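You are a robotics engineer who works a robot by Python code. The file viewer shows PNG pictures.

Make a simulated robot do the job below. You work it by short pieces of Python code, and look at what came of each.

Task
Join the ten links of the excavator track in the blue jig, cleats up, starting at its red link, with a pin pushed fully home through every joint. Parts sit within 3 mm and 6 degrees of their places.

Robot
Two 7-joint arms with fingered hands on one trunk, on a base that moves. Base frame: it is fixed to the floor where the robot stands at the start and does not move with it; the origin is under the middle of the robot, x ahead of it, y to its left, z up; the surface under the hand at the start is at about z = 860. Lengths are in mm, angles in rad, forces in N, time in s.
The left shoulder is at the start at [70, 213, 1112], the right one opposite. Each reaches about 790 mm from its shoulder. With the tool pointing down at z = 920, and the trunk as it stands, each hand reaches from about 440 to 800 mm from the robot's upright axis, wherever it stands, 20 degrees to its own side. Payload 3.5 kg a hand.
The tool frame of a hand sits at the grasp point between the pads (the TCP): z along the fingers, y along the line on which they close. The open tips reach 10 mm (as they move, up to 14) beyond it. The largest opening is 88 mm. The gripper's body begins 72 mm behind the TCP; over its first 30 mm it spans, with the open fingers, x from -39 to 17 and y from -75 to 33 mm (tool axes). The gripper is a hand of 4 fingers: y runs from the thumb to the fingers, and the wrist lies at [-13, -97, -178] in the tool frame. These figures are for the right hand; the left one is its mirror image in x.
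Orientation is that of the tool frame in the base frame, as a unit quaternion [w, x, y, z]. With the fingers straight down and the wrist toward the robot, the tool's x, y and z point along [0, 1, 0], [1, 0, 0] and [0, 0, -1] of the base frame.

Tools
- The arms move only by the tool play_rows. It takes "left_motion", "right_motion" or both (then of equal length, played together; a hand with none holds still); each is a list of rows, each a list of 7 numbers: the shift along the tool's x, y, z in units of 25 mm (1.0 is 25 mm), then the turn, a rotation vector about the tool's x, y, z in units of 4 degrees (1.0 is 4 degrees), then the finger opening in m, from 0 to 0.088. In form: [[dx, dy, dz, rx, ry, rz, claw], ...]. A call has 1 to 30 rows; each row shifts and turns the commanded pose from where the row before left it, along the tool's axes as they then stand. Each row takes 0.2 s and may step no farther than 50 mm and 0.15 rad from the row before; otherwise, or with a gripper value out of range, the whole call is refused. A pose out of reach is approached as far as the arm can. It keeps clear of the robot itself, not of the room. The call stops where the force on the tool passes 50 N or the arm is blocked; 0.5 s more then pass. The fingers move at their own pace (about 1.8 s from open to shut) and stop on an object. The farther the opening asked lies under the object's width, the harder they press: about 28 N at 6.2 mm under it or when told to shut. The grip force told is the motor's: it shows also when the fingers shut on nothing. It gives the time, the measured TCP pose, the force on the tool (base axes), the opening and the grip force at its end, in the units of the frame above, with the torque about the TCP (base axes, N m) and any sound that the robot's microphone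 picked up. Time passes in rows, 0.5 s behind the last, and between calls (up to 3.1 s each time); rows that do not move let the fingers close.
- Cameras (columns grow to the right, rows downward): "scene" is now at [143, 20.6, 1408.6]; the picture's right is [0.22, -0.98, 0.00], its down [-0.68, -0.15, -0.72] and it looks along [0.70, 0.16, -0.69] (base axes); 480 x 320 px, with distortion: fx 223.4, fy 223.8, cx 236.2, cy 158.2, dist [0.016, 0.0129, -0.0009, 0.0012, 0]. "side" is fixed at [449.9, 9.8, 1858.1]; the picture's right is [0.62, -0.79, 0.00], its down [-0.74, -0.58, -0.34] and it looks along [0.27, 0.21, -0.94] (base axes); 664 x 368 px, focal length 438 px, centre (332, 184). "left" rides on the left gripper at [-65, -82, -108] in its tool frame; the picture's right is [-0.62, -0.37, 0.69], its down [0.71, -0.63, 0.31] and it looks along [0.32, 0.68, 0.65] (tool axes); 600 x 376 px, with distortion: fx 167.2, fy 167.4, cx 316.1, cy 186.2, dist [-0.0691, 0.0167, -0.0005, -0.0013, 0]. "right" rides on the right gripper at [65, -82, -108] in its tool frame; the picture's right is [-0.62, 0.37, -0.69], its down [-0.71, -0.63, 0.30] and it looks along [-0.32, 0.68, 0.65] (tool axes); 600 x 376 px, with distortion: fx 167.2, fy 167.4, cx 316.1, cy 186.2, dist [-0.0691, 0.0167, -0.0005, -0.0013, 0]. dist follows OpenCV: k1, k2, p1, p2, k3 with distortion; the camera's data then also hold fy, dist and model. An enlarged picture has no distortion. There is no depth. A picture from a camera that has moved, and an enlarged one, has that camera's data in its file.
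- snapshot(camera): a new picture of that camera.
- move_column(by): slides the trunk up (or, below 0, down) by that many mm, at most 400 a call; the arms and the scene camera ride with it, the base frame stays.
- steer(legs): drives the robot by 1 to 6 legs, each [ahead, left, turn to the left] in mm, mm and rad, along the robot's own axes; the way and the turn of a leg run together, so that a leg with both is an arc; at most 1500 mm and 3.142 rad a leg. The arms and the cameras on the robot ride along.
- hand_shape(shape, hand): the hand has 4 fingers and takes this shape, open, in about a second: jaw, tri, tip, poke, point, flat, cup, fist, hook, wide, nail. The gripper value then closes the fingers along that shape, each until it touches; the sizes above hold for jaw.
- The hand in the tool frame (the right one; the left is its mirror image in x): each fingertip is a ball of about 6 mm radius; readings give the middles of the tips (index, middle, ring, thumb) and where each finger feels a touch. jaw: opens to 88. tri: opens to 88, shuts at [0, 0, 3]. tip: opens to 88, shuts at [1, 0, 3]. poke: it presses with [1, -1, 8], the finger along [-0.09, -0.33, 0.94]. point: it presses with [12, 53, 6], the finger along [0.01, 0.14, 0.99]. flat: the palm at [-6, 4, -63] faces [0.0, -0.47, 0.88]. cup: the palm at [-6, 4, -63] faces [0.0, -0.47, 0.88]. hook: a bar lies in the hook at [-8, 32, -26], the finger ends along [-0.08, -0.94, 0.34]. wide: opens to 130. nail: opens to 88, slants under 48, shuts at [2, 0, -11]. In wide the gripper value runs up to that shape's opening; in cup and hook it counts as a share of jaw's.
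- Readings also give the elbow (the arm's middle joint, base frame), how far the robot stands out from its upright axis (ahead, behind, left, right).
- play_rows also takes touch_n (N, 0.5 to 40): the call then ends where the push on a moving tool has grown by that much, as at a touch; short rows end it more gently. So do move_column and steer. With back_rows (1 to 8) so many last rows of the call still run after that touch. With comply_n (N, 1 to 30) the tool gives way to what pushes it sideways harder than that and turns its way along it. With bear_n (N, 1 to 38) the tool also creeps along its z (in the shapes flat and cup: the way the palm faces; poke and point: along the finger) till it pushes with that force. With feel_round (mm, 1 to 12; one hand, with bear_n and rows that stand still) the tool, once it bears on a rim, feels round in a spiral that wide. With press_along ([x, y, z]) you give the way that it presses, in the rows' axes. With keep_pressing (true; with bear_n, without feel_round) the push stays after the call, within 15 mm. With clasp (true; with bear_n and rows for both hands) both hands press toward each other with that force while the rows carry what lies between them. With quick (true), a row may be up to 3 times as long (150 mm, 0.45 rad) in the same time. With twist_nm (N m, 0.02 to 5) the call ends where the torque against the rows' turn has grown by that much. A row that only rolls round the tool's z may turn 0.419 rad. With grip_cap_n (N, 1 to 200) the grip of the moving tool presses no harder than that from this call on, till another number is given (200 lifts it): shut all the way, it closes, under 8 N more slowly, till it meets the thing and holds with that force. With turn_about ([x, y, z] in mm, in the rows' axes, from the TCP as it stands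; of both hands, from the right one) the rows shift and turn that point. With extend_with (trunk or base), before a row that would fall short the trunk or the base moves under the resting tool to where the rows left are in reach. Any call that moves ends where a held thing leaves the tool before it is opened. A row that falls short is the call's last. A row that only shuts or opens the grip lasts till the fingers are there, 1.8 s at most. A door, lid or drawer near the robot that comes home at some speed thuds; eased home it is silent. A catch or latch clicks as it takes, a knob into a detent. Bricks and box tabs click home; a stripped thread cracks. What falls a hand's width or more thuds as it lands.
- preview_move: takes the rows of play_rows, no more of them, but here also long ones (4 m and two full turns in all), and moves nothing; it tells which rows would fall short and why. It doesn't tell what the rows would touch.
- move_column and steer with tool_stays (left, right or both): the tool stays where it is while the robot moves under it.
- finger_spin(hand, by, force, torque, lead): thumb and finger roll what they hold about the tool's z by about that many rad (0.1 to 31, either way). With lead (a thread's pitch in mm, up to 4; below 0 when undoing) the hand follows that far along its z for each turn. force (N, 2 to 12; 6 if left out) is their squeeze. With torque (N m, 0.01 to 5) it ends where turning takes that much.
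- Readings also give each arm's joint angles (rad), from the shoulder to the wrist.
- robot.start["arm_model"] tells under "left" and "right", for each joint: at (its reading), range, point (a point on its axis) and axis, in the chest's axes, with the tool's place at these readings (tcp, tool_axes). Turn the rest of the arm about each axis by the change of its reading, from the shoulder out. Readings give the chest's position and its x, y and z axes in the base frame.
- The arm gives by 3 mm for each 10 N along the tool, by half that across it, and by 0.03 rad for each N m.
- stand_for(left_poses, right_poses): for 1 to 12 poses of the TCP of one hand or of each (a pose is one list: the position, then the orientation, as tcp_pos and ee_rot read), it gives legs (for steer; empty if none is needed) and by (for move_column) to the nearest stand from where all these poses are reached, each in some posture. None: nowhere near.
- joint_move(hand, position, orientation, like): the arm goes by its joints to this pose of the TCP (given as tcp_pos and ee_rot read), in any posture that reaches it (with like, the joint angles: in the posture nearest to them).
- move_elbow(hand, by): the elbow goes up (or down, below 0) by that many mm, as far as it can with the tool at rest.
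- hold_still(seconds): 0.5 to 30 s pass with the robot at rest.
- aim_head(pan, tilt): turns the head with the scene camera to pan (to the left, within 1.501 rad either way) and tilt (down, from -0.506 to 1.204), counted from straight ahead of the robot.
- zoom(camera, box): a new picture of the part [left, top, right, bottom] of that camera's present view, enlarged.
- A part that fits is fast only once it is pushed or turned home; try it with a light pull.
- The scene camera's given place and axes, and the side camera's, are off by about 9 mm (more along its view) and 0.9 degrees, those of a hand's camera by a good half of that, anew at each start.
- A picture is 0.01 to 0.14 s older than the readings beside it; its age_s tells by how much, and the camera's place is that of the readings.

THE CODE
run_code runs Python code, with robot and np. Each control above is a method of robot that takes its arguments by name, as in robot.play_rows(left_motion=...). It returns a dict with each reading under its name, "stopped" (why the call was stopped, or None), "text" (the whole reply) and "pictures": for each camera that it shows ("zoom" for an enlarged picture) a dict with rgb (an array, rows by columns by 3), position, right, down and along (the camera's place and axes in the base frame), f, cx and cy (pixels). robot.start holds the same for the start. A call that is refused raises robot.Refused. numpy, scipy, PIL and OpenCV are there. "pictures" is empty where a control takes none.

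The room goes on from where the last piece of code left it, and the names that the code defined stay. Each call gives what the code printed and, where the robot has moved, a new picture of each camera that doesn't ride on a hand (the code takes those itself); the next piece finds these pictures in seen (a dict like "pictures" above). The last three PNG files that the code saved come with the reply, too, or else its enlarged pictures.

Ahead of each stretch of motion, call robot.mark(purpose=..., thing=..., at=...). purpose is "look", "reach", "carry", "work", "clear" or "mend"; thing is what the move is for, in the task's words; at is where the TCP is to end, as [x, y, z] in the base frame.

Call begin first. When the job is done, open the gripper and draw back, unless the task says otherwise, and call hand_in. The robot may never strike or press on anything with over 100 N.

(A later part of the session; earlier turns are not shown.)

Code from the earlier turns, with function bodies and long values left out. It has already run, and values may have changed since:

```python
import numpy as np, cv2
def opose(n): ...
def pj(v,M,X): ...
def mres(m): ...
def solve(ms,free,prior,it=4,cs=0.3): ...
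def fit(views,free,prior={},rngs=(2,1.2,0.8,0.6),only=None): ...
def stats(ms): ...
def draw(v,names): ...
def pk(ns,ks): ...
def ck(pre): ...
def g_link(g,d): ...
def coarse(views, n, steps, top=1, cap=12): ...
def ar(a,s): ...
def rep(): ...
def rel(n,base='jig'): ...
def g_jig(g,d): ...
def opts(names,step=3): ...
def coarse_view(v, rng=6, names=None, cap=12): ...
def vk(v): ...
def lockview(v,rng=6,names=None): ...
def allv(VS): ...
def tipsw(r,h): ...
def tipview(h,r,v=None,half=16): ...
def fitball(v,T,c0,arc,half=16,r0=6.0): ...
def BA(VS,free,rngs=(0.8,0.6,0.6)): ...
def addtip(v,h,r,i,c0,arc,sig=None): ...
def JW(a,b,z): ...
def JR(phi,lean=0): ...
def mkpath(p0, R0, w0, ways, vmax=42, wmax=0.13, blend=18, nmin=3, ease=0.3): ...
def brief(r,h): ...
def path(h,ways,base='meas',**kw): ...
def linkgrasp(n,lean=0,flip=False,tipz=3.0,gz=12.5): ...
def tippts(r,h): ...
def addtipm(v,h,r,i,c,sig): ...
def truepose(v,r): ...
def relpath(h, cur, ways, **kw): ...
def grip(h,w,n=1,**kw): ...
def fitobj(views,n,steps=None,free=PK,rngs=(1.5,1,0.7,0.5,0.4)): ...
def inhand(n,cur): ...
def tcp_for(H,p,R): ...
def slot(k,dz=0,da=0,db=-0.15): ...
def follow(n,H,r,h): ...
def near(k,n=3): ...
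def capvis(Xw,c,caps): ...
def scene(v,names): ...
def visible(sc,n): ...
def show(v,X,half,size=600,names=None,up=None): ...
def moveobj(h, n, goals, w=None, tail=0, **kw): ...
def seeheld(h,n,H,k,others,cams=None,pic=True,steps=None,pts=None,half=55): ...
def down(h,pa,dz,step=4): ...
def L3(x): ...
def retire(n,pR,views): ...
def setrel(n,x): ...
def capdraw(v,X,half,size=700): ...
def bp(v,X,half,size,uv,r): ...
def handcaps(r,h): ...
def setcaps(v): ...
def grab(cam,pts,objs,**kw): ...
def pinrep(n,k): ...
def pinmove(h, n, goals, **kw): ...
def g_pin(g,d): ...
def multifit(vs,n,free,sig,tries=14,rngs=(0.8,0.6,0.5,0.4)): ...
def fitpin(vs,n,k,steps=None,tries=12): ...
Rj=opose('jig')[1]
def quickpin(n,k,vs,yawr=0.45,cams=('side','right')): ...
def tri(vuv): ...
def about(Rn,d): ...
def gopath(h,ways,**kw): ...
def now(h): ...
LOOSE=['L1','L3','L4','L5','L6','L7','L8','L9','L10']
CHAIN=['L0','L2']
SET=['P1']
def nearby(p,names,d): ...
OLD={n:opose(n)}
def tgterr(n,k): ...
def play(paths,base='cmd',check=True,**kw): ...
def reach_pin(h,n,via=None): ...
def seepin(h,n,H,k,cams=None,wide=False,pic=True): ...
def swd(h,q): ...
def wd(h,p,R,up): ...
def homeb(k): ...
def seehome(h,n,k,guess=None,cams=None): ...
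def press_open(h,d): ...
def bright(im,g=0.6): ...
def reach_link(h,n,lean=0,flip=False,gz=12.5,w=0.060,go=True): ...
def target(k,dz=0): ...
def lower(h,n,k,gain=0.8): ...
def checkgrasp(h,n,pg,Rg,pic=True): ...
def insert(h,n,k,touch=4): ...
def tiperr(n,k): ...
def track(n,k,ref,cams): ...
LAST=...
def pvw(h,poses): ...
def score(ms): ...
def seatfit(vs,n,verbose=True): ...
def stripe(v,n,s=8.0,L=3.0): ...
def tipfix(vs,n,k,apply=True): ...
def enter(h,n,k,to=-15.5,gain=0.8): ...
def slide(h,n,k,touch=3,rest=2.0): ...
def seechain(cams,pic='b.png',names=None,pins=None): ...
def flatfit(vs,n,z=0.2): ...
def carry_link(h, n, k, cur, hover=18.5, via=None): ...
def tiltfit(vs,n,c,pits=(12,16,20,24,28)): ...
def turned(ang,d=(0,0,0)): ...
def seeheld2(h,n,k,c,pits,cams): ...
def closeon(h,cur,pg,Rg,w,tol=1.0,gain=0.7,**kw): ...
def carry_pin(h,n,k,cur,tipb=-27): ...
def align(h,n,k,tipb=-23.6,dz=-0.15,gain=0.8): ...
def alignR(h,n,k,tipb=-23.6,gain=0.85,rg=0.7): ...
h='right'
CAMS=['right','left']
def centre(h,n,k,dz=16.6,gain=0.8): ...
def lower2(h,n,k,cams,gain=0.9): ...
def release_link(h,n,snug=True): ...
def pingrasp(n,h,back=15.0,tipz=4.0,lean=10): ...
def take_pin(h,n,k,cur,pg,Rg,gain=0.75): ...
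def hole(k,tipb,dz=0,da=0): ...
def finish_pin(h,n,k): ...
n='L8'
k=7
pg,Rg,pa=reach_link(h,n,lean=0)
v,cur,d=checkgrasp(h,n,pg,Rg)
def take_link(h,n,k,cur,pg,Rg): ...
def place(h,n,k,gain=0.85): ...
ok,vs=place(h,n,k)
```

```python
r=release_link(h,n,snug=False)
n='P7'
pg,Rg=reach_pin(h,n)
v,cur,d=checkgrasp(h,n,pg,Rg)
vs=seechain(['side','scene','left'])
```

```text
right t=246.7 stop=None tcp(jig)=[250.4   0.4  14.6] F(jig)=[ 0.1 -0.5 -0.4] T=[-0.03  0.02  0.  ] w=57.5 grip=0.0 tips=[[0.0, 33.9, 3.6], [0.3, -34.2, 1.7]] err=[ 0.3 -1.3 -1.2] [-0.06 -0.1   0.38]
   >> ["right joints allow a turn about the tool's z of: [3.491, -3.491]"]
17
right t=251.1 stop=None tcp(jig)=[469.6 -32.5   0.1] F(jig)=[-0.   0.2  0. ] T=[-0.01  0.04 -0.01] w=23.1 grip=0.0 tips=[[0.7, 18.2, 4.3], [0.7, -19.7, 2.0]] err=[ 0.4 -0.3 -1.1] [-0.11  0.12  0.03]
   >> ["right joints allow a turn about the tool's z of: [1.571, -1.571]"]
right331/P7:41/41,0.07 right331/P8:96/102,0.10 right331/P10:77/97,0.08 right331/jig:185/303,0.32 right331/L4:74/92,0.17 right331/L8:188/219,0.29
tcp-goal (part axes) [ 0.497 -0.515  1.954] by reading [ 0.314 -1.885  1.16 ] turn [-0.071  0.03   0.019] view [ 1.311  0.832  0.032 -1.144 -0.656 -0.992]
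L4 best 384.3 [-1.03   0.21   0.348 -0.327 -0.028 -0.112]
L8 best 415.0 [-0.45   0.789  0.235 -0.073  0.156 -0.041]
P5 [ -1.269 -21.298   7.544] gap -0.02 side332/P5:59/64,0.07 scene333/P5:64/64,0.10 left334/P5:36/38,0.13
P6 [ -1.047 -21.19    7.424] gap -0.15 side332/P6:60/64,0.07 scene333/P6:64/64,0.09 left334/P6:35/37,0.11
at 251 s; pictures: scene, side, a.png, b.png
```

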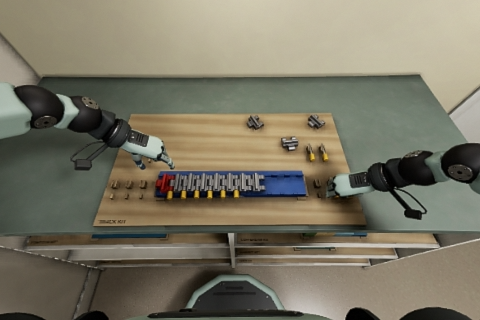

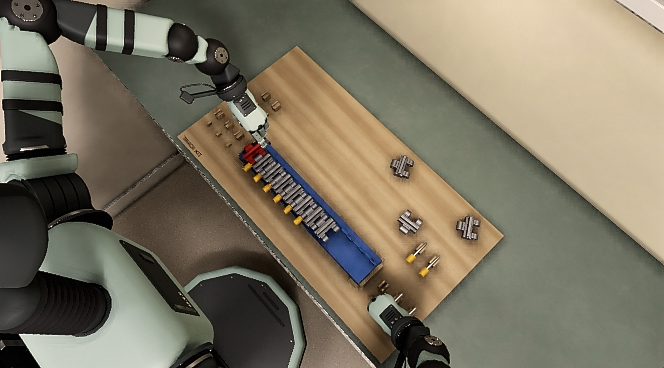

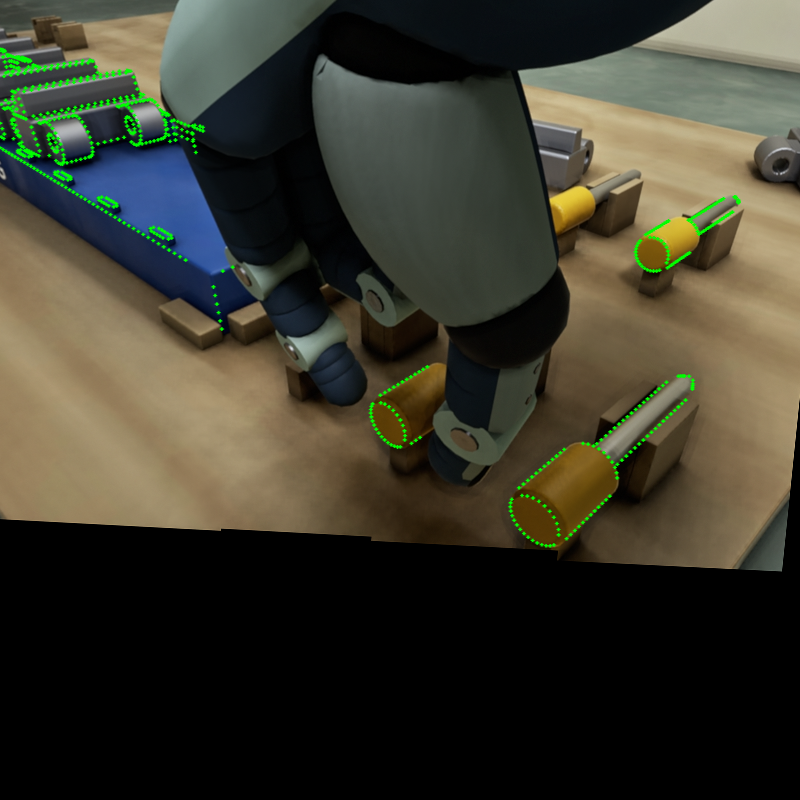

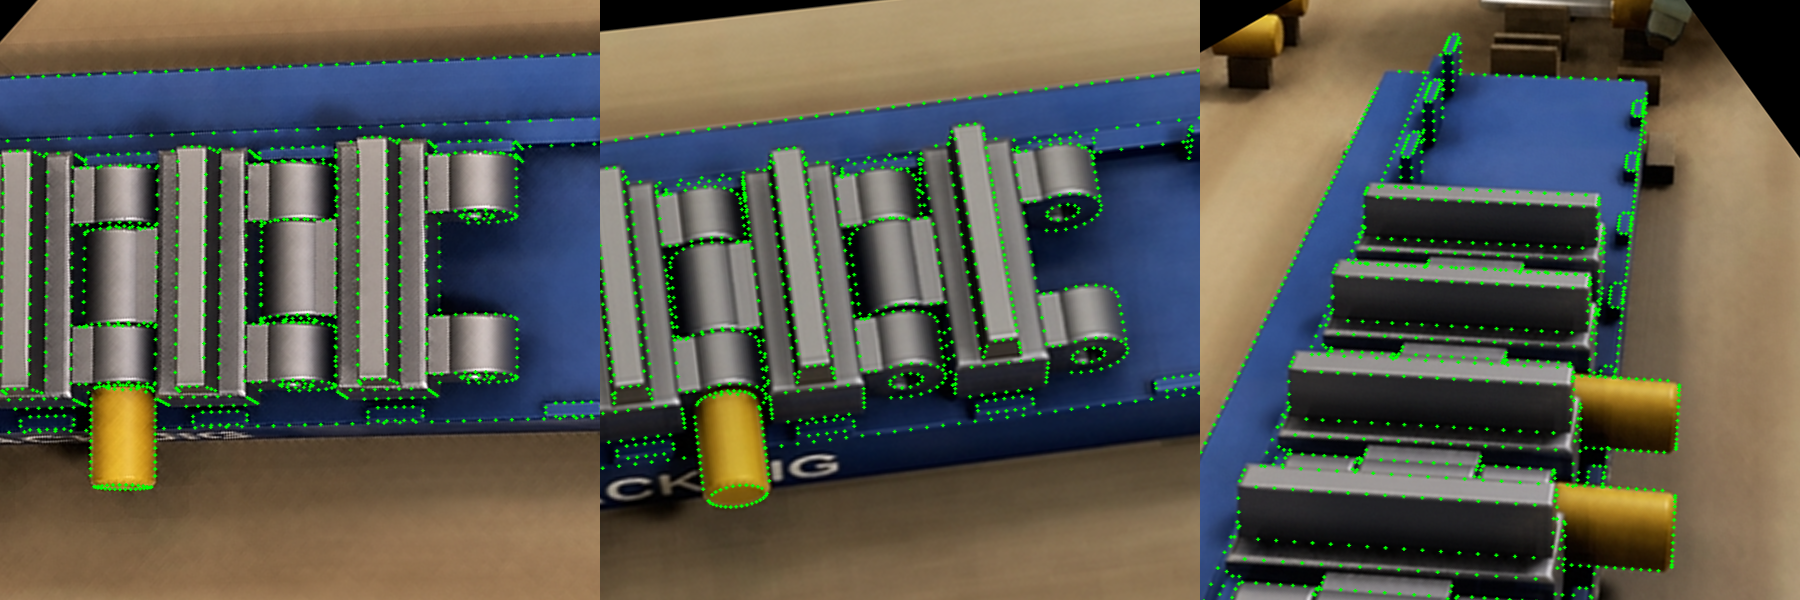

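```python
vs=take_pin(h,n,k,cur,pg,Rg,gain=0.8)
e=tipfix(vs,n,k)
cur=truepose(vs[0],LAST); p,R=opose(n); print('15 behind in hand',cur[1].T@(p-15*R[:,1]-cur[0]),'axis',cur[1].T@R[:,1])
```

```text
right t=252.6 stop=None tcp(jig)=[468.4 -33.1  -1.6] F(jig)=[-0.4  0.8  0.7] T=[-0.02 -0.02 -0.03] w=6.7 grip=4.5 tips=[[0.3, 7.6, 3.8], [0.3, -13.0, 2.7]] err=[-0.4 -1.3 -1.3] [-0.12  0.23  0.04]
   >> ['right_touch: [[1.4, 5.0, 3.0], -, -, [0.2, -8.3, 3.7]]', "right joints allow a turn about the tool's z of: [1.571, -1.571]"]
14 tip path: [470  28  -3] [470  28   9] [467  18  19] [461 -10  21] [448 -34  22] [416 -34  21] [384 -34  20] [353 -34  19] [321 -34  18] [289 -34  18] [261 -34  17] [241 -34  16] [234 -30  10] [233 -27   8]
right t=256.6 stop=None tcp(jig)=[231.9 -89.6  11.7] F(jig)=[ 0.3 -0.   0.1] T=[-0.01 -0.    0.03] w=6.1 grip=5.5 tips=[[0.3, 7.6, 3.8], [0.3, -13.0, 2.7]] err=[-0.1 -2.8 -1.1] [-0.25 -0.03  0.54]
   >> ['right_touch: [[0.7, 3.6, 2.9], -, -, [-0.1, -7.9, 3.5]]', "right joints allow a turn about the tool's z of: [0.349, -1.92]"]
[np.float64(137.4), np.float64(137.4), np.float64(137.4)] right335/P7:31/32,0.07 side336/P7:39/41,0.09 left337/P7:91/94,0.07
P7 tip da=-1.63 b=-28.50 z=7.25 | rear da=0.02 b=-91.58 z=6.63 | face b=-71.08 yaw=1.5 up=0.6
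hole da [-0.996 -0.     8.1  ]
stripe side -0.30 (w 2.0, 247) other 0.93 (w 1.0, 202)
tip off hole [ -0.538 -28.498  -0.903]
15 behind in hand [-1.371 -1.927  4.88 ] axis [-0.978  0.016  0.207]
at 257 s; pictures: scene, side, a.png, b.png
```

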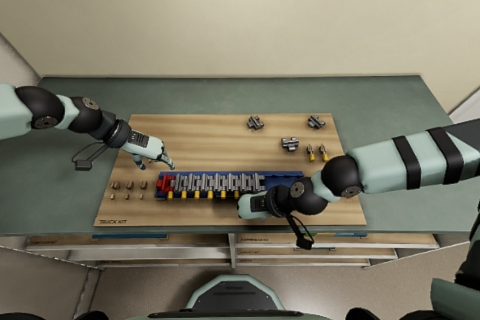

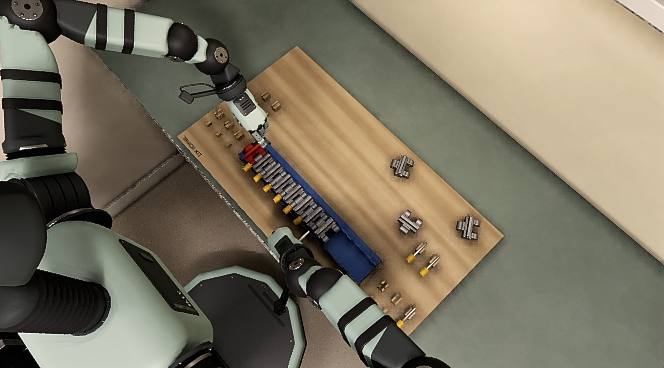

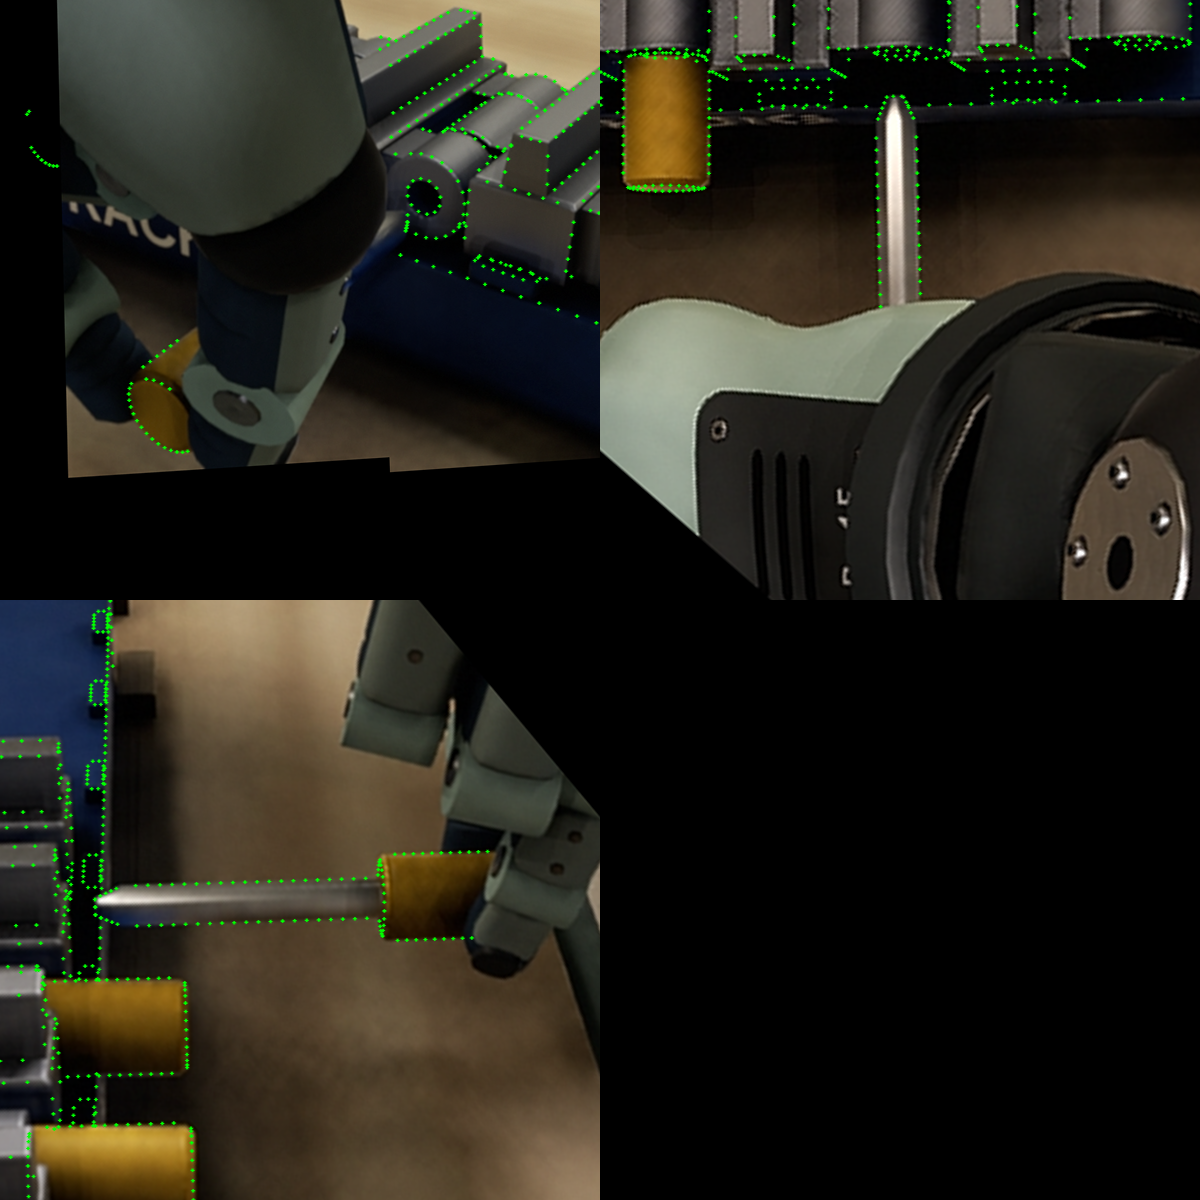

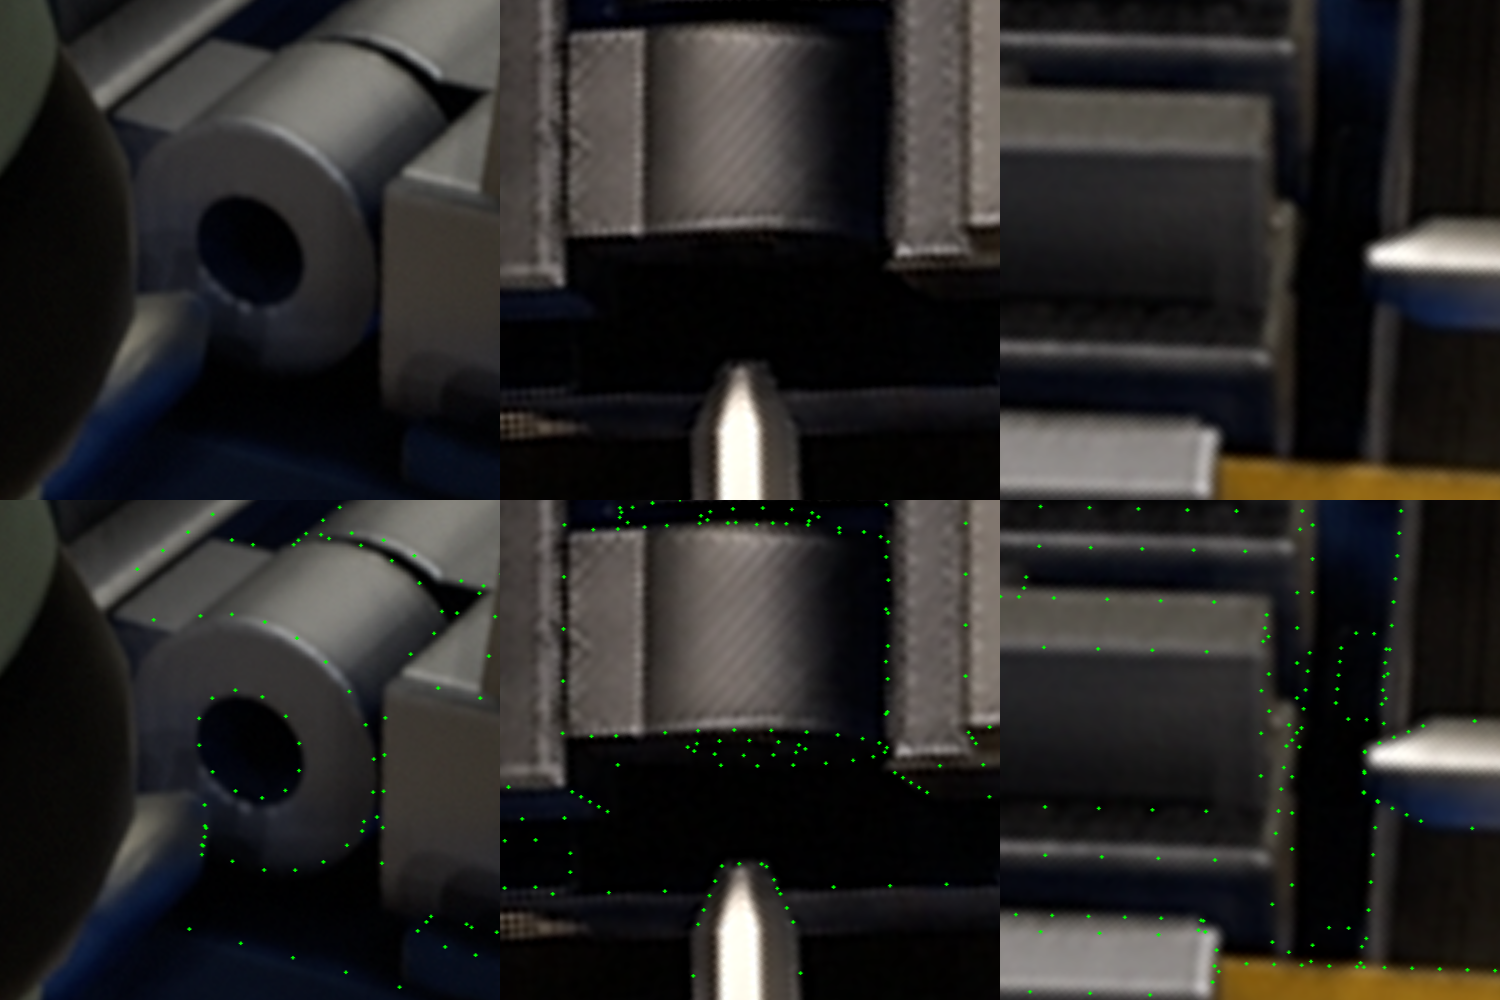

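```python
def put_pin(h,n,k):
    vs=align(h,n,k,tipb=-23.5,dz=-0.1); e=tiperr(n,k)
    if np.hypot(e[0],e[2])>1.3: print('OFF AT MOUTH'); return False
    e=enter(h,n,k,to=-16,gain=0.9); print(e)
    if e[1]<-18.5 or np.hypot(e[0],e[2])>1.6: print('NOT ENTERED'); return False
    return finish_pin(h,n,k)
print(put_pin(h,n,k))
```

```text
right t=257.3 stop=None tcp(jig)=[232.7 -84.8  13. ] F(jig)=[ 0.2 -0.5 -0.5] T=[ 0.02 -0.03  0.01] w=6.1 grip=5.4 tips=[[0.3, 7.6, 3.8], [0.3, -13.0, 2.7]] err=[ 0.2 -3.  -0.4] [-0.24  0.1   0.42]
   >> ['right_touch: [[0.3, 4.0, 3.2], -, -, [-0.4, -8.2, 3.4]]', "right joints allow a turn about the tool's z of: [0.349, -1.92]"]
[np.float64(128.5), np.float64(126.9), np.float64(128.5)] right338/P7:32/32,0.11 side339/P7:38/40,0.09 left340/P7:85/87,0.07
P7 tip da=-0.75 b=-23.85 z=8.44 | rear da=0.86 b=-86.93 z=7.97 | face b=-66.44 yaw=1.5 up=0.4
hole da [-0.996 -0.     8.1  ]
stripe side -0.30 (w 2.0, 247) other 1.02 (w 1.2, 210)
tip off hole [  0.34  -23.848   0.291]
right t=258.3 stop=None tcp(jig)=[231.3 -75.8  12.4] F(jig)=[-0.3 -0.5 -0.3] T=[-0.02  0.01  0.01] w=6.1 grip=5.1 tips=[[0.3, 7.6, 3.8], [0.3, -13.0, 2.7]] err=[-0.9 -1.8 -0.7] [-0.24  0.1   0.42]
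   >> ['right_touch: [[0.8, 4.8, 3.6], -, -, [0.6, -8.3, 2.5]]', "right joints allow a turn about the tool's z of: [0.524, -1.92]"]
right341/P7:27/28,0.11 side342/P7:24/24,0.07 left343/P7:73/75,0.08
P7 tip da=-1.20 b=-15.29 z=7.93 | rear da=0.44 b=-78.37 z=7.49 | face b=-57.88 yaw=1.5 up=0.4
[ -0.202 -15.291  -0.167]
head off [ 1.295 -0.571]
right t=260.2 stop=None tcp(jig)=[231.4 -41.5  11.6] F(jig)=[0.7 0.5 0. ] T=[ 0.   -0.02 -0.04] w=6.1 grip=4.5 tips=[[0.3, 7.6, 3.8], [0.3, -13.0, 2.7]] err=[ 0.4 -1.5 -2. ] [-0.24  0.1   0.42]
   >> ['right_touch: [[1.0, 4.5, 3.0], -, -, [-0.1, -8.0, 3.3]]', "right joints allow a turn about the tool's z of: [0.698, -1.745]"]
travel 34.3 of 34.0
right344/P7:30/31,0.11 left346/P7:27/29,0.12
P7 face [ -1.022 -24.254   7.712] home -21.89
right t=261.0 stop=None tcp(jig)=[230.8 -38.3  11.6] F(jig)=[ 0.6 -0.7  0.2] T=[ 0.   -0.01 -0.01] w=6.2 grip=4.4 tips=[[0.3, 7.6, 3.8], [0.4, -13.0, 3.1]] err=[-0.3 -2.6 -2. ] [-0.37  0.09  0.43]
   >> ['right_touch: [[1.9, 5.2, 3.5], -, -, [1.0, -7.8, 2.8]]', "right joints allow a turn about the tool's z of: [0.698, -1.745]"]
right t=263.1 stop=None tcp(jig)=[232.1 -41.4  12.8] F(jig)=[ 0.3 -0.4  0.4] T=[-0.01  0.04 -0.02] w=18.9 grip=0.1 tips=[[-0.2, 15.1, 3.1], [0.5, -17.7, 3.0]] err=[ 1.  -2.6 -1.8] [-0.13  0.12  0.31]
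   >> ["right joints allow a turn about the tool's z of: [0.698, -1.745]"]
right347/P7:36/36,0.05 left349/P7:16/16,0.17
P7 face [ -0.964 -21.699   7.698] home -21.89
True
at 263 s; pictures: scene, side, b.png, a.png
```

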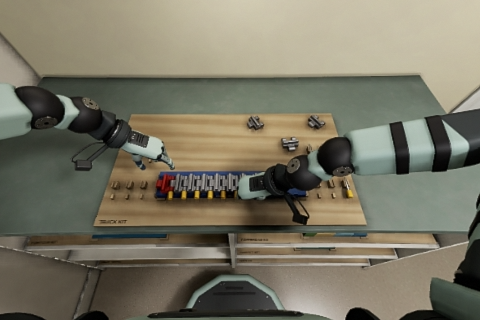

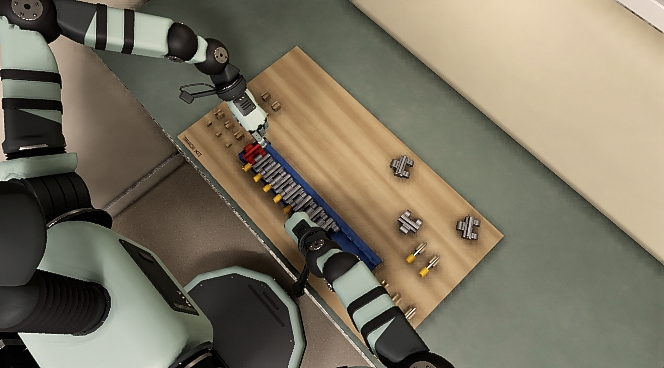

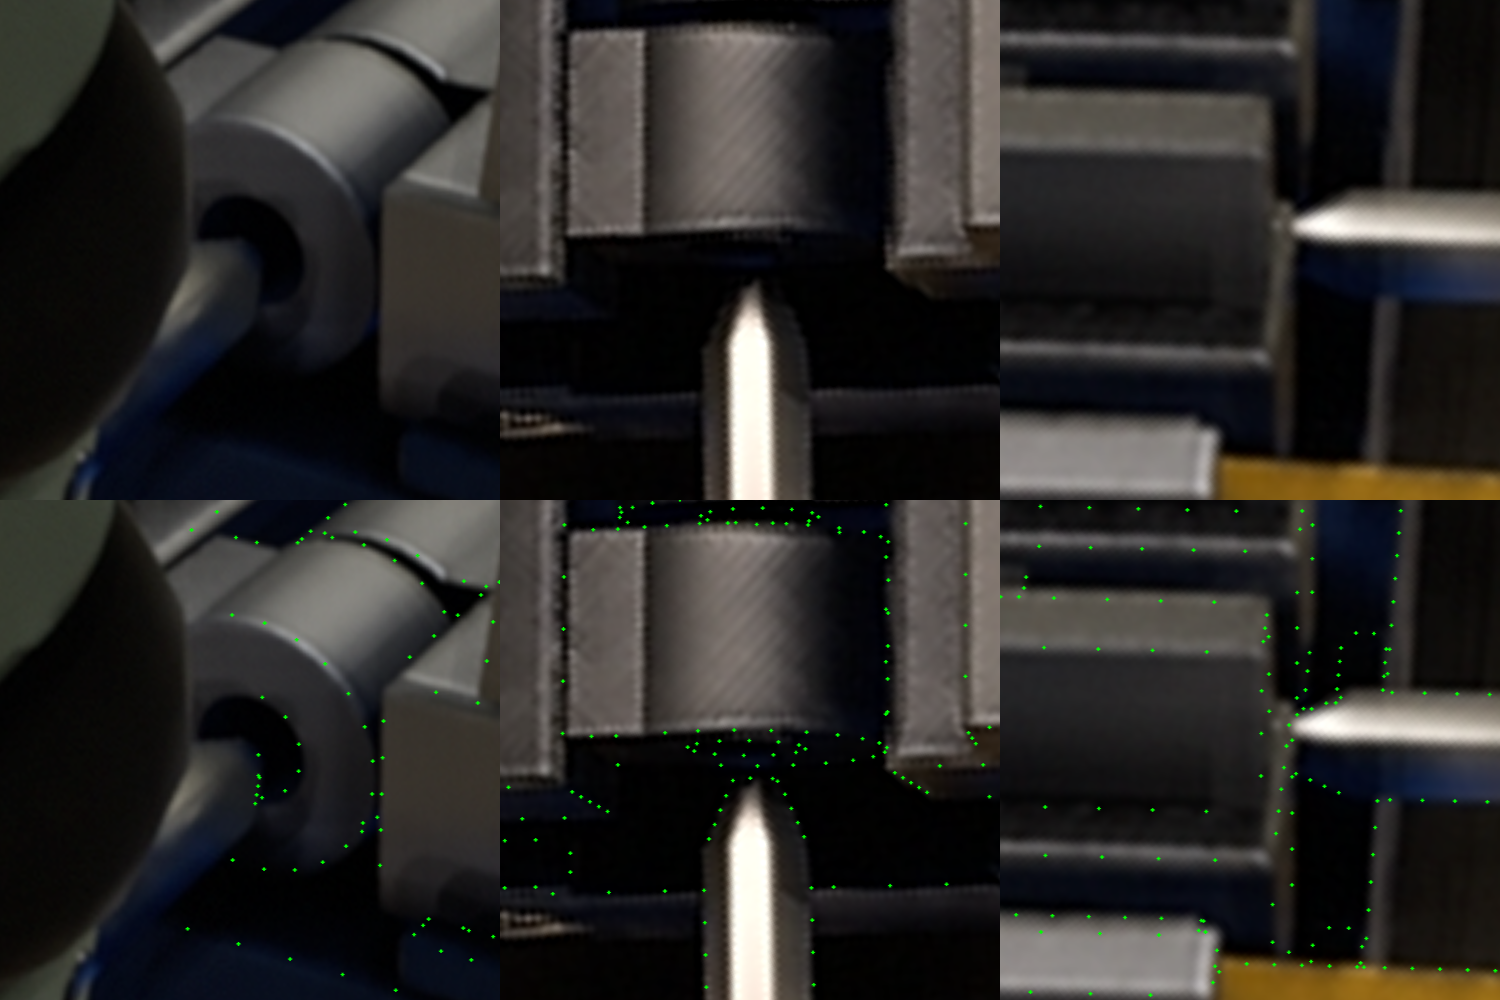

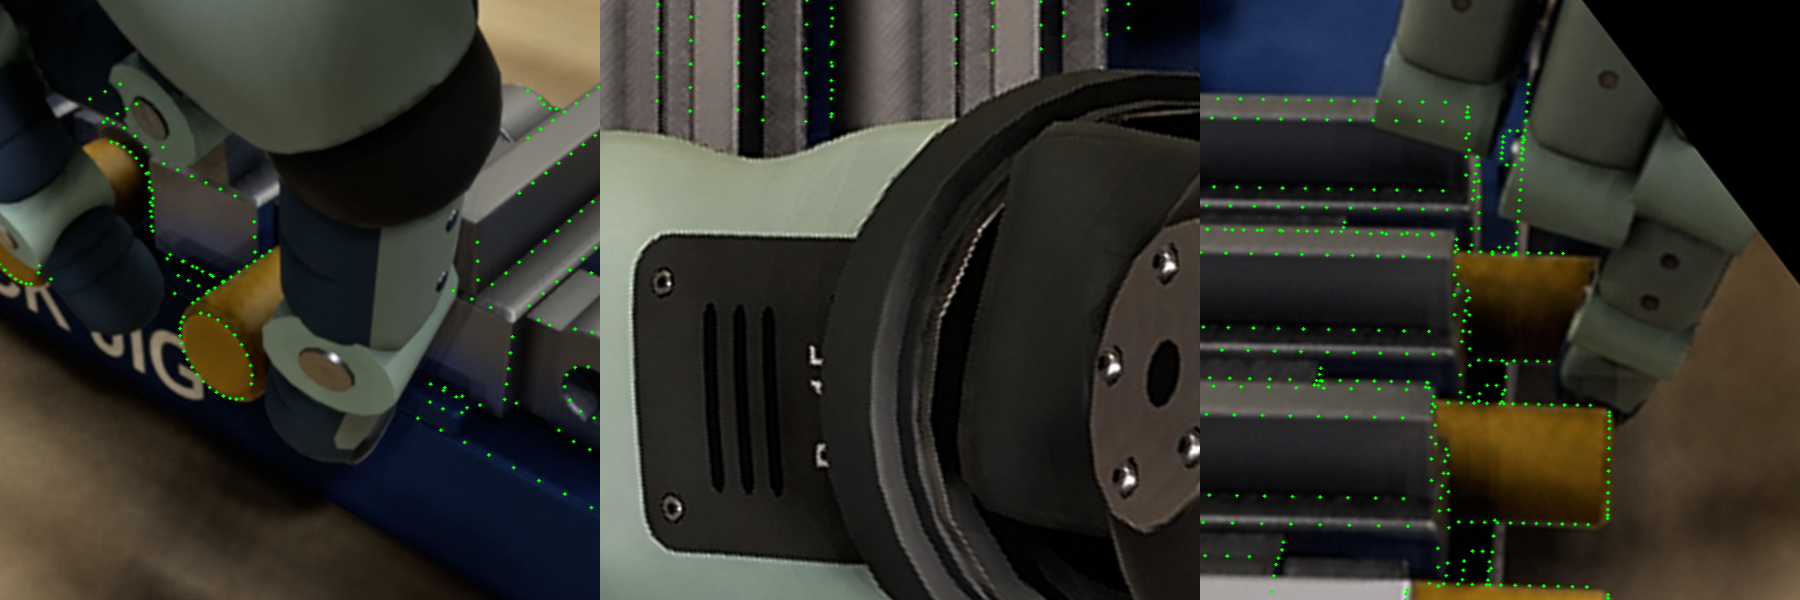

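```python
n='L7'; k=8
pg,Rg,pa=reach_link(h,n,lean=0)
v,cur,d=checkgrasp(h,n,pg,Rg)
vs=seechain(['side','scene','left'])
```

```text
14
right t=266.4 stop=None tcp(jig)=[259.7 239.   -5.9] F(jig)=[ 0.4  0.2 -0.9] T=[ 0.   -0.02  0.04] w=58.4 grip=0.0 tips=[[0.1, 35.3, 2.8], [-0.1, -35.6, 1.3]] err=[-1.  -2.  -1.3] [-0.1   0.31  0.37]
   >> ["right joints allow a turn about the tool's z of: [1.047, -0.873]"]
right350/L7:183/192,0.08
tcp-goal (part axes) [-1.874 -1.377 -0.131] by reading [-2.651 -2.404 -0.021] turn [0.052 0.252 0.398] view [ 0.661 -0.063  1.023 -0.005  0.654 -1.146]
L4 best 329.4 [-0.969  0.782  0.136 -0.109  0.057  0.188]
L8 best 408.1 [-0.453  0.754  0.088 -0.161 -0.108  0.085]
P6 [ -1.021 -21.394   7.321] gap 0.05 side351/P6:60/64,0.17 scene352/P6:61/64,0.06 left353/P6:36/38,0.15
P7 [ -1.056 -21.357   7.486] gap 0.10 side351/P7:60/64,0.16 scene352/P7:64/64,0.12 left353/P7:33/38,0.22
at 266 s; pictures: scene, side, a.png, b.png
```

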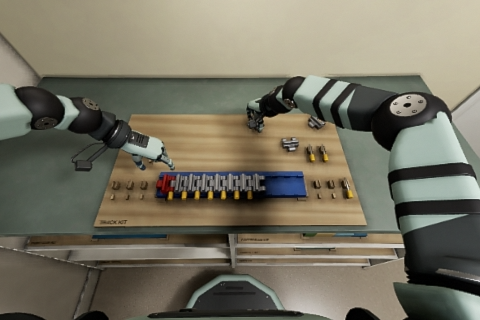

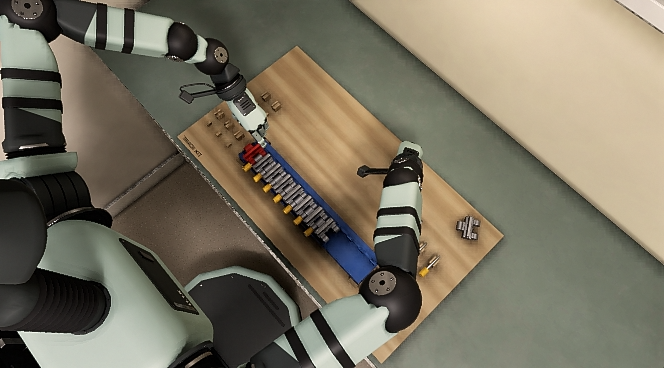

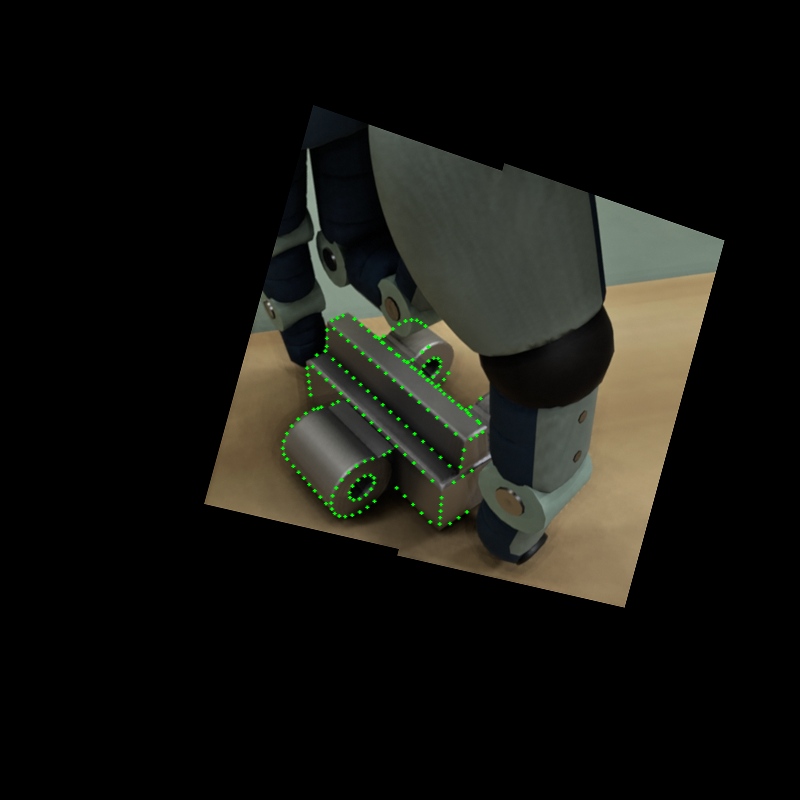

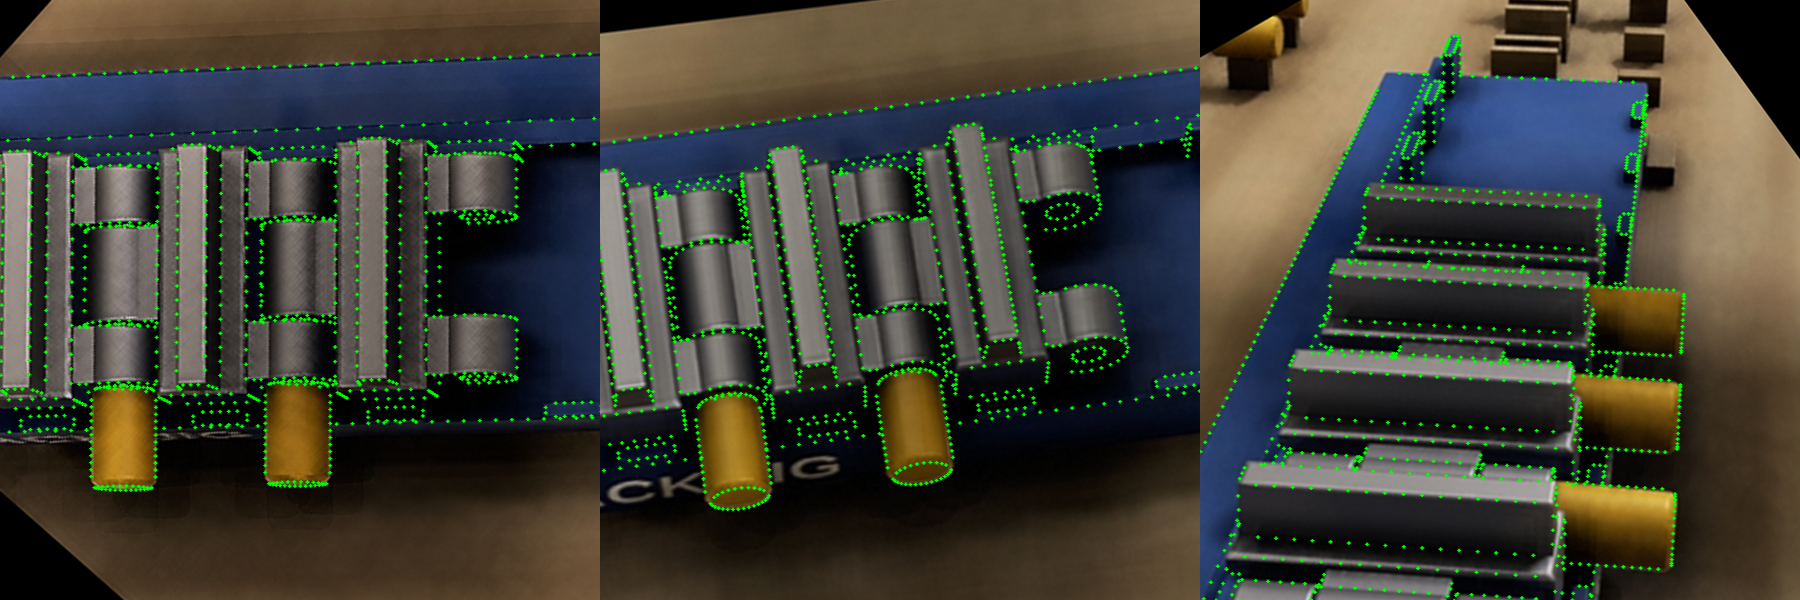

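```python
def target(k,dz=0):
    x=rel(CHAIN[k-1]); ya=np.radians(x[3]); b=x[1]+18*np.sin(ya); a=x[0]+36
    b=(max(b-0.77,-1.15)+min(b+0.77,0.9))/2
    return JW(np.clip(a,36*k-0.2,36*k+0.3),b,0.3+dz),opose('jig')[1]
vs=take_link(h,n,k,cur,pg,Rg)
```

```text
right t=267.9 stop=None tcp(jig)=[259.5 239.9  -6.6] F(jig)=[ 0.1 -0.1  1. ] T=[ 0.01 -0.02 -0.04] w=40.1 grip=8.5 tips=[[1.2, 28.0, 3.1], [0.7, -27.9, 1.6]] err=[-2.  -2.5 -2.1] [-0.1   0.31  0.37]
   >> ['right_touch: [[1.7, 25.1, 2.9], -, -, [0.0, -25.1, 2.1]]', "right joints allow a turn about the tool's z of: [1.047, -0.873]"]
link y in hand -0.0, tips middle 0.1
12
right t=270.8 stop=None tcp(jig)=[288.7  -0.4  36.1] F(jig)=[-0.6  0.6 -0.5] T=[ 0.   -0.01 -0.03] w=44.0 grip=8.8 tips=[[0.5, 27.7, 4.1], [-0.7, -28.8, 2.9]] err=[ 0.5  0.1 -1.2] [-0.39 -0.12  0.35]
   >> ['right_touch: [[0.5, 25.1, 4.1], -, -, [-1.2, -25.0, 3.1]]', "right joints allow a turn about the tool's z of: [3.491, -3.491]"]
right354/L7:149/158,0.09 left355/L7:135/159,0.21
L7 in jig [289.92   -1.015  19.633   0.489   1.134  -0.196]
off target [ 2.12  -1.432 19.333] turn (a,b,z) [-0.201  1.134  0.491]
at 271 s; pictures: scene, side, a.png
```

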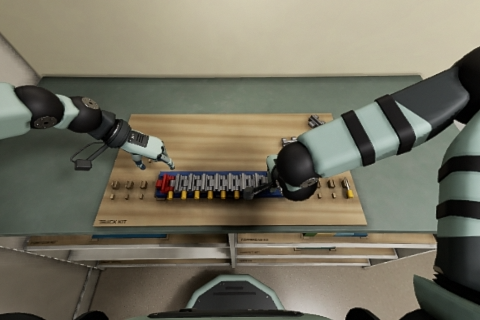

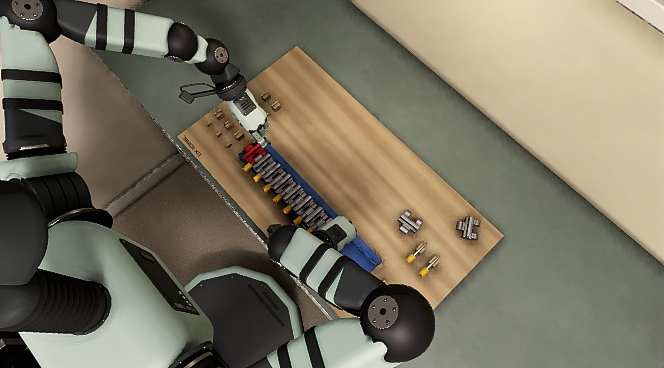

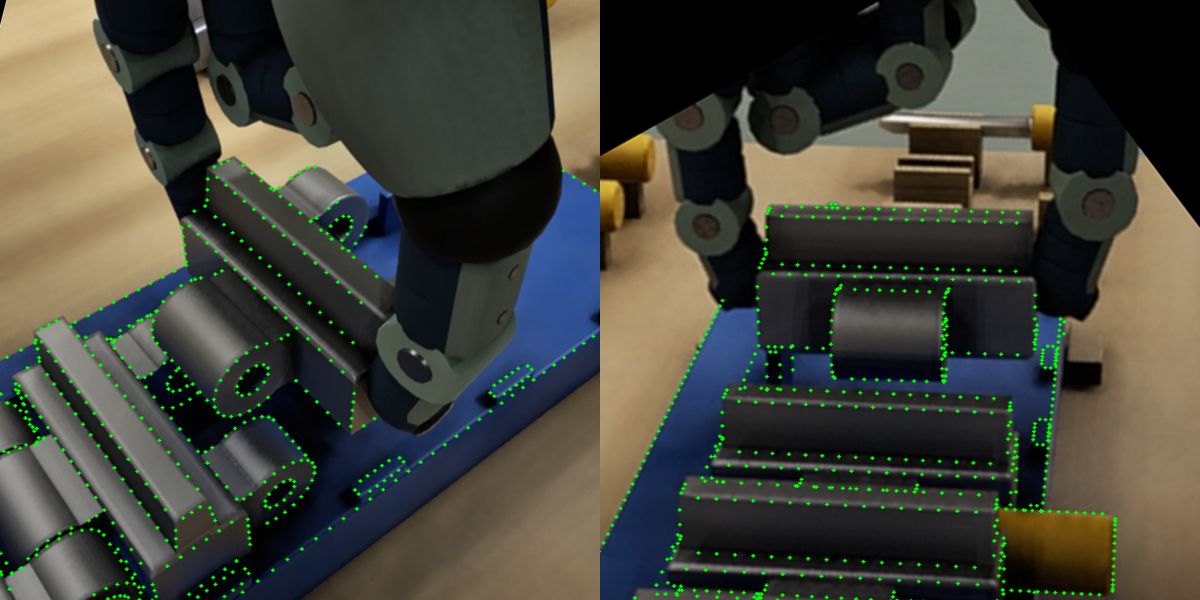

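```python
ok,vs=place(h,n,k,gain=0.8); print(ok)
```

```text
right t=271.7 stop=None tcp(jig)=[286.1  -0.3  33.7] F(jig)=[ 0.   0.4 -0.8] T=[-0.02  0.03 -0.04] w=44.0 grip=9.1 tips=[[0.5, 27.7, 4.1], [-0.7, -28.8, 2.9]] err=[-0.2 -0.8 -1. ] [0.   0.23 0.21]
   >> ['right_touch: [[0.3, 25.5, 3.3], -, -, [-1.0, -24.7, 2.9]]', "right joints allow a turn about the tool's z of: [3.491, -3.491]"]
right356/L7:140/156,0.08 left357/L7:125/147,0.23
L7 in jig [287.82   -0.426  16.96   -0.001   0.482   0.366]
off target [ 0.02  -0.843 16.66 ] turn (a,b,z) [ 0.366  0.482 -0.003]
right t=272.4 stop=None tcp(jig)=[286.    0.9  27. ] F(jig)=[ 0.4 -0.3 -1.5] T=[ 0.03  0.   -0.01] w=44.0 grip=9.2 tips=[[0.5, 27.7, 4.1], [-0.7, -28.8, 2.9]] err=[-0.3 -0.3 -1.7] [0.   0.23 0.21]
   >> ['right_touch: [[-0.2, 25.2, 4.2], -, -, [-0.5, -24.6, 2.6]]', "right joints allow a turn about the tool's z of: [3.491, -3.491]"]
right358/L7:143/159,0.10 left359/L7:116/128,0.15
L7 in jig [287.711  -0.108  12.076   0.006  -1.271  -0.19 ]
off target [-0.089 -0.525 11.776] turn (a,b,z) [-0.19  -1.271  0.003]
right t=273.5 stop=None tcp(jig)=[285.8   2.   15.3] F(jig)=[-0.5 -1.   3. ] T=[ 0.03  0.   -0.02] w=43.6 grip=8.1 tips=[[0.5, 27.7, 4.1], [-0.6, -30.3, 2.3]] err=[-0.5  0.5 -0.5] [0.09 0.16 0.22]
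   >> ['right_touch: [[0.3, 23.8, 2.8], -, -, [-0.5, -25.0, 2.0]]', "right joints allow a turn about the tool's z of: [3.491, -3.491]"]
right360/L7:113/125,0.12 left361/L7:88/89,0.20
L7 in jig [288.819   0.99    0.321  -0.137  -2.263  -0.269]
off target [1.019 0.573 0.021] turn (a,b,z) [-0.272 -2.263 -0.143]
True
at 274 s; pictures: scene, side, a.png
```

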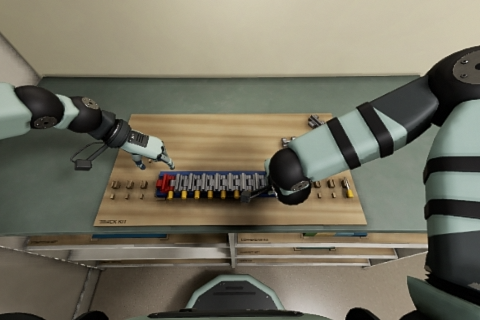

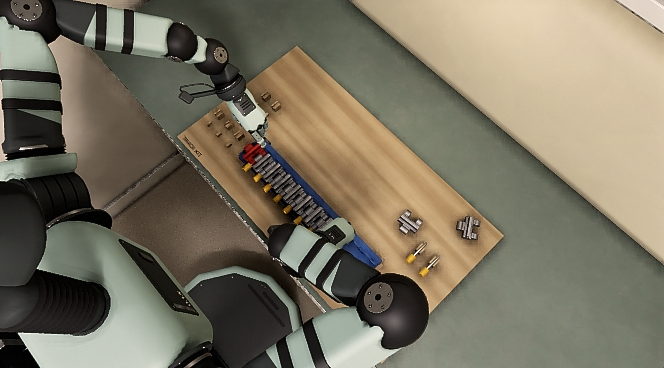

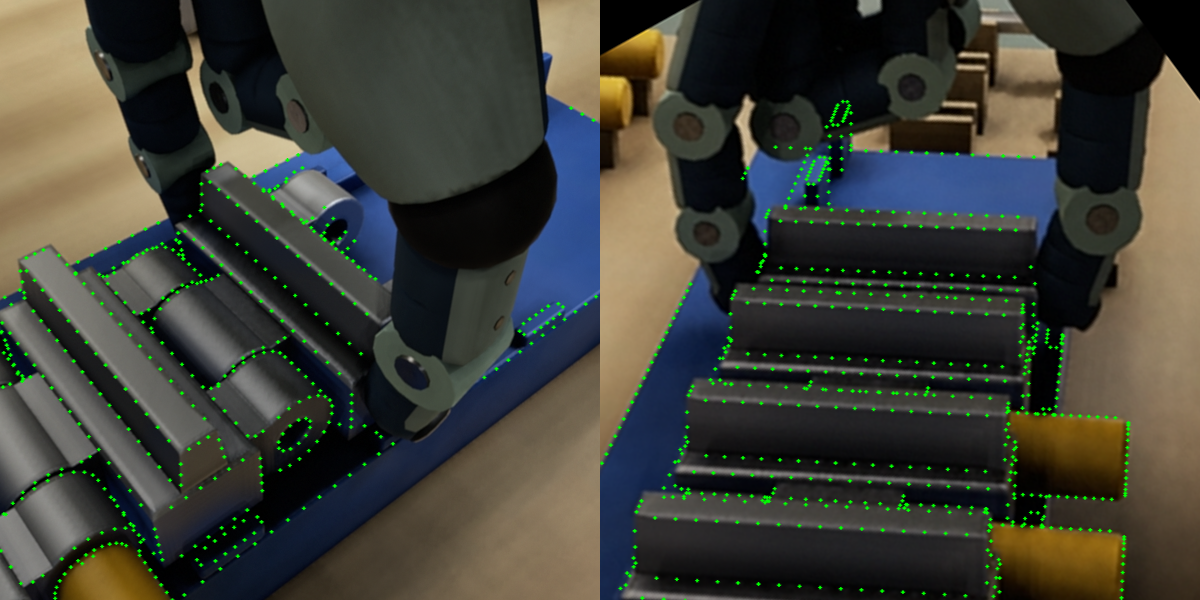

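```python
r=release_link(h,n,snug=False)
n='P8'
pg,Rg=reach_pin(h,n)
v,cur,d=checkgrasp(h,n,pg,Rg)
vs=seechain(['side','scene','left'])
```

```text
right t=275.0 stop=None tcp(jig)=[285.7  -0.1  16.8] F(jig)=[-0.7 -0.5 -0.2] T=[-0.01 -0.06  0.  ] w=57.0 grip=0.0 tips=[[0.5, 34.0, 3.0], [-0.1, -34.9, 2.9]] err=[-0.6 -1.6  1. ] [0.   0.23 0.22]
   >> ["right joints allow a turn about the tool's z of: [3.491, -3.491]"]
17
right t=279.6 stop=None tcp(jig)=[509.6 -31.1  -2.5] F(jig)=[ 0.  -0.1  0.6] T=[-0.    0.01 -0.03] w=23.7 grip=0.0 tips=[[-0.4, 16.9, 2.4], [-0.4, -19.1, 3.1]] err=[ 0.1 -0.2 -2.8] [-0.34  0.08  0.26]
   >> ["right joints allow a turn about the tool's z of: [1.745, -0.349]"]
right362/P8:41/41,0.09 right362/jig:139/257,0.25 right362/L8:73/93,0.25 right362/L7:212/218,0.23
tcp-goal (part axes) [ 0.3    0.763 -0.443] by reading [ 0.308 -0.508 -1.44 ] turn [-0.343 -0.048  0.098] view [ 1.621  0.302  0.05  -3.2   -1.231  0.764]
L8 best 361.6 [-0.551  0.731  0.188 -0.153  0.105 -0.114]
L7 best 401.6 [-0.255  0.61   0.118  0.115 -0.038 -0.149]
P6 [ -1.097 -21.184   7.334] gap -0.16 side363/P6:59/64,0.07 scene364/P6:60/64,0.10 left365/P6:35/37,0.14
P7 [ -1.125 -21.172   7.466] gap -0.08 side363/P7:58/64,0.11 scene364/P7:61/64,0.12 left365/P7:35/37,0.12
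at 280 s; pictures: scene, side, a.png, b.png
```

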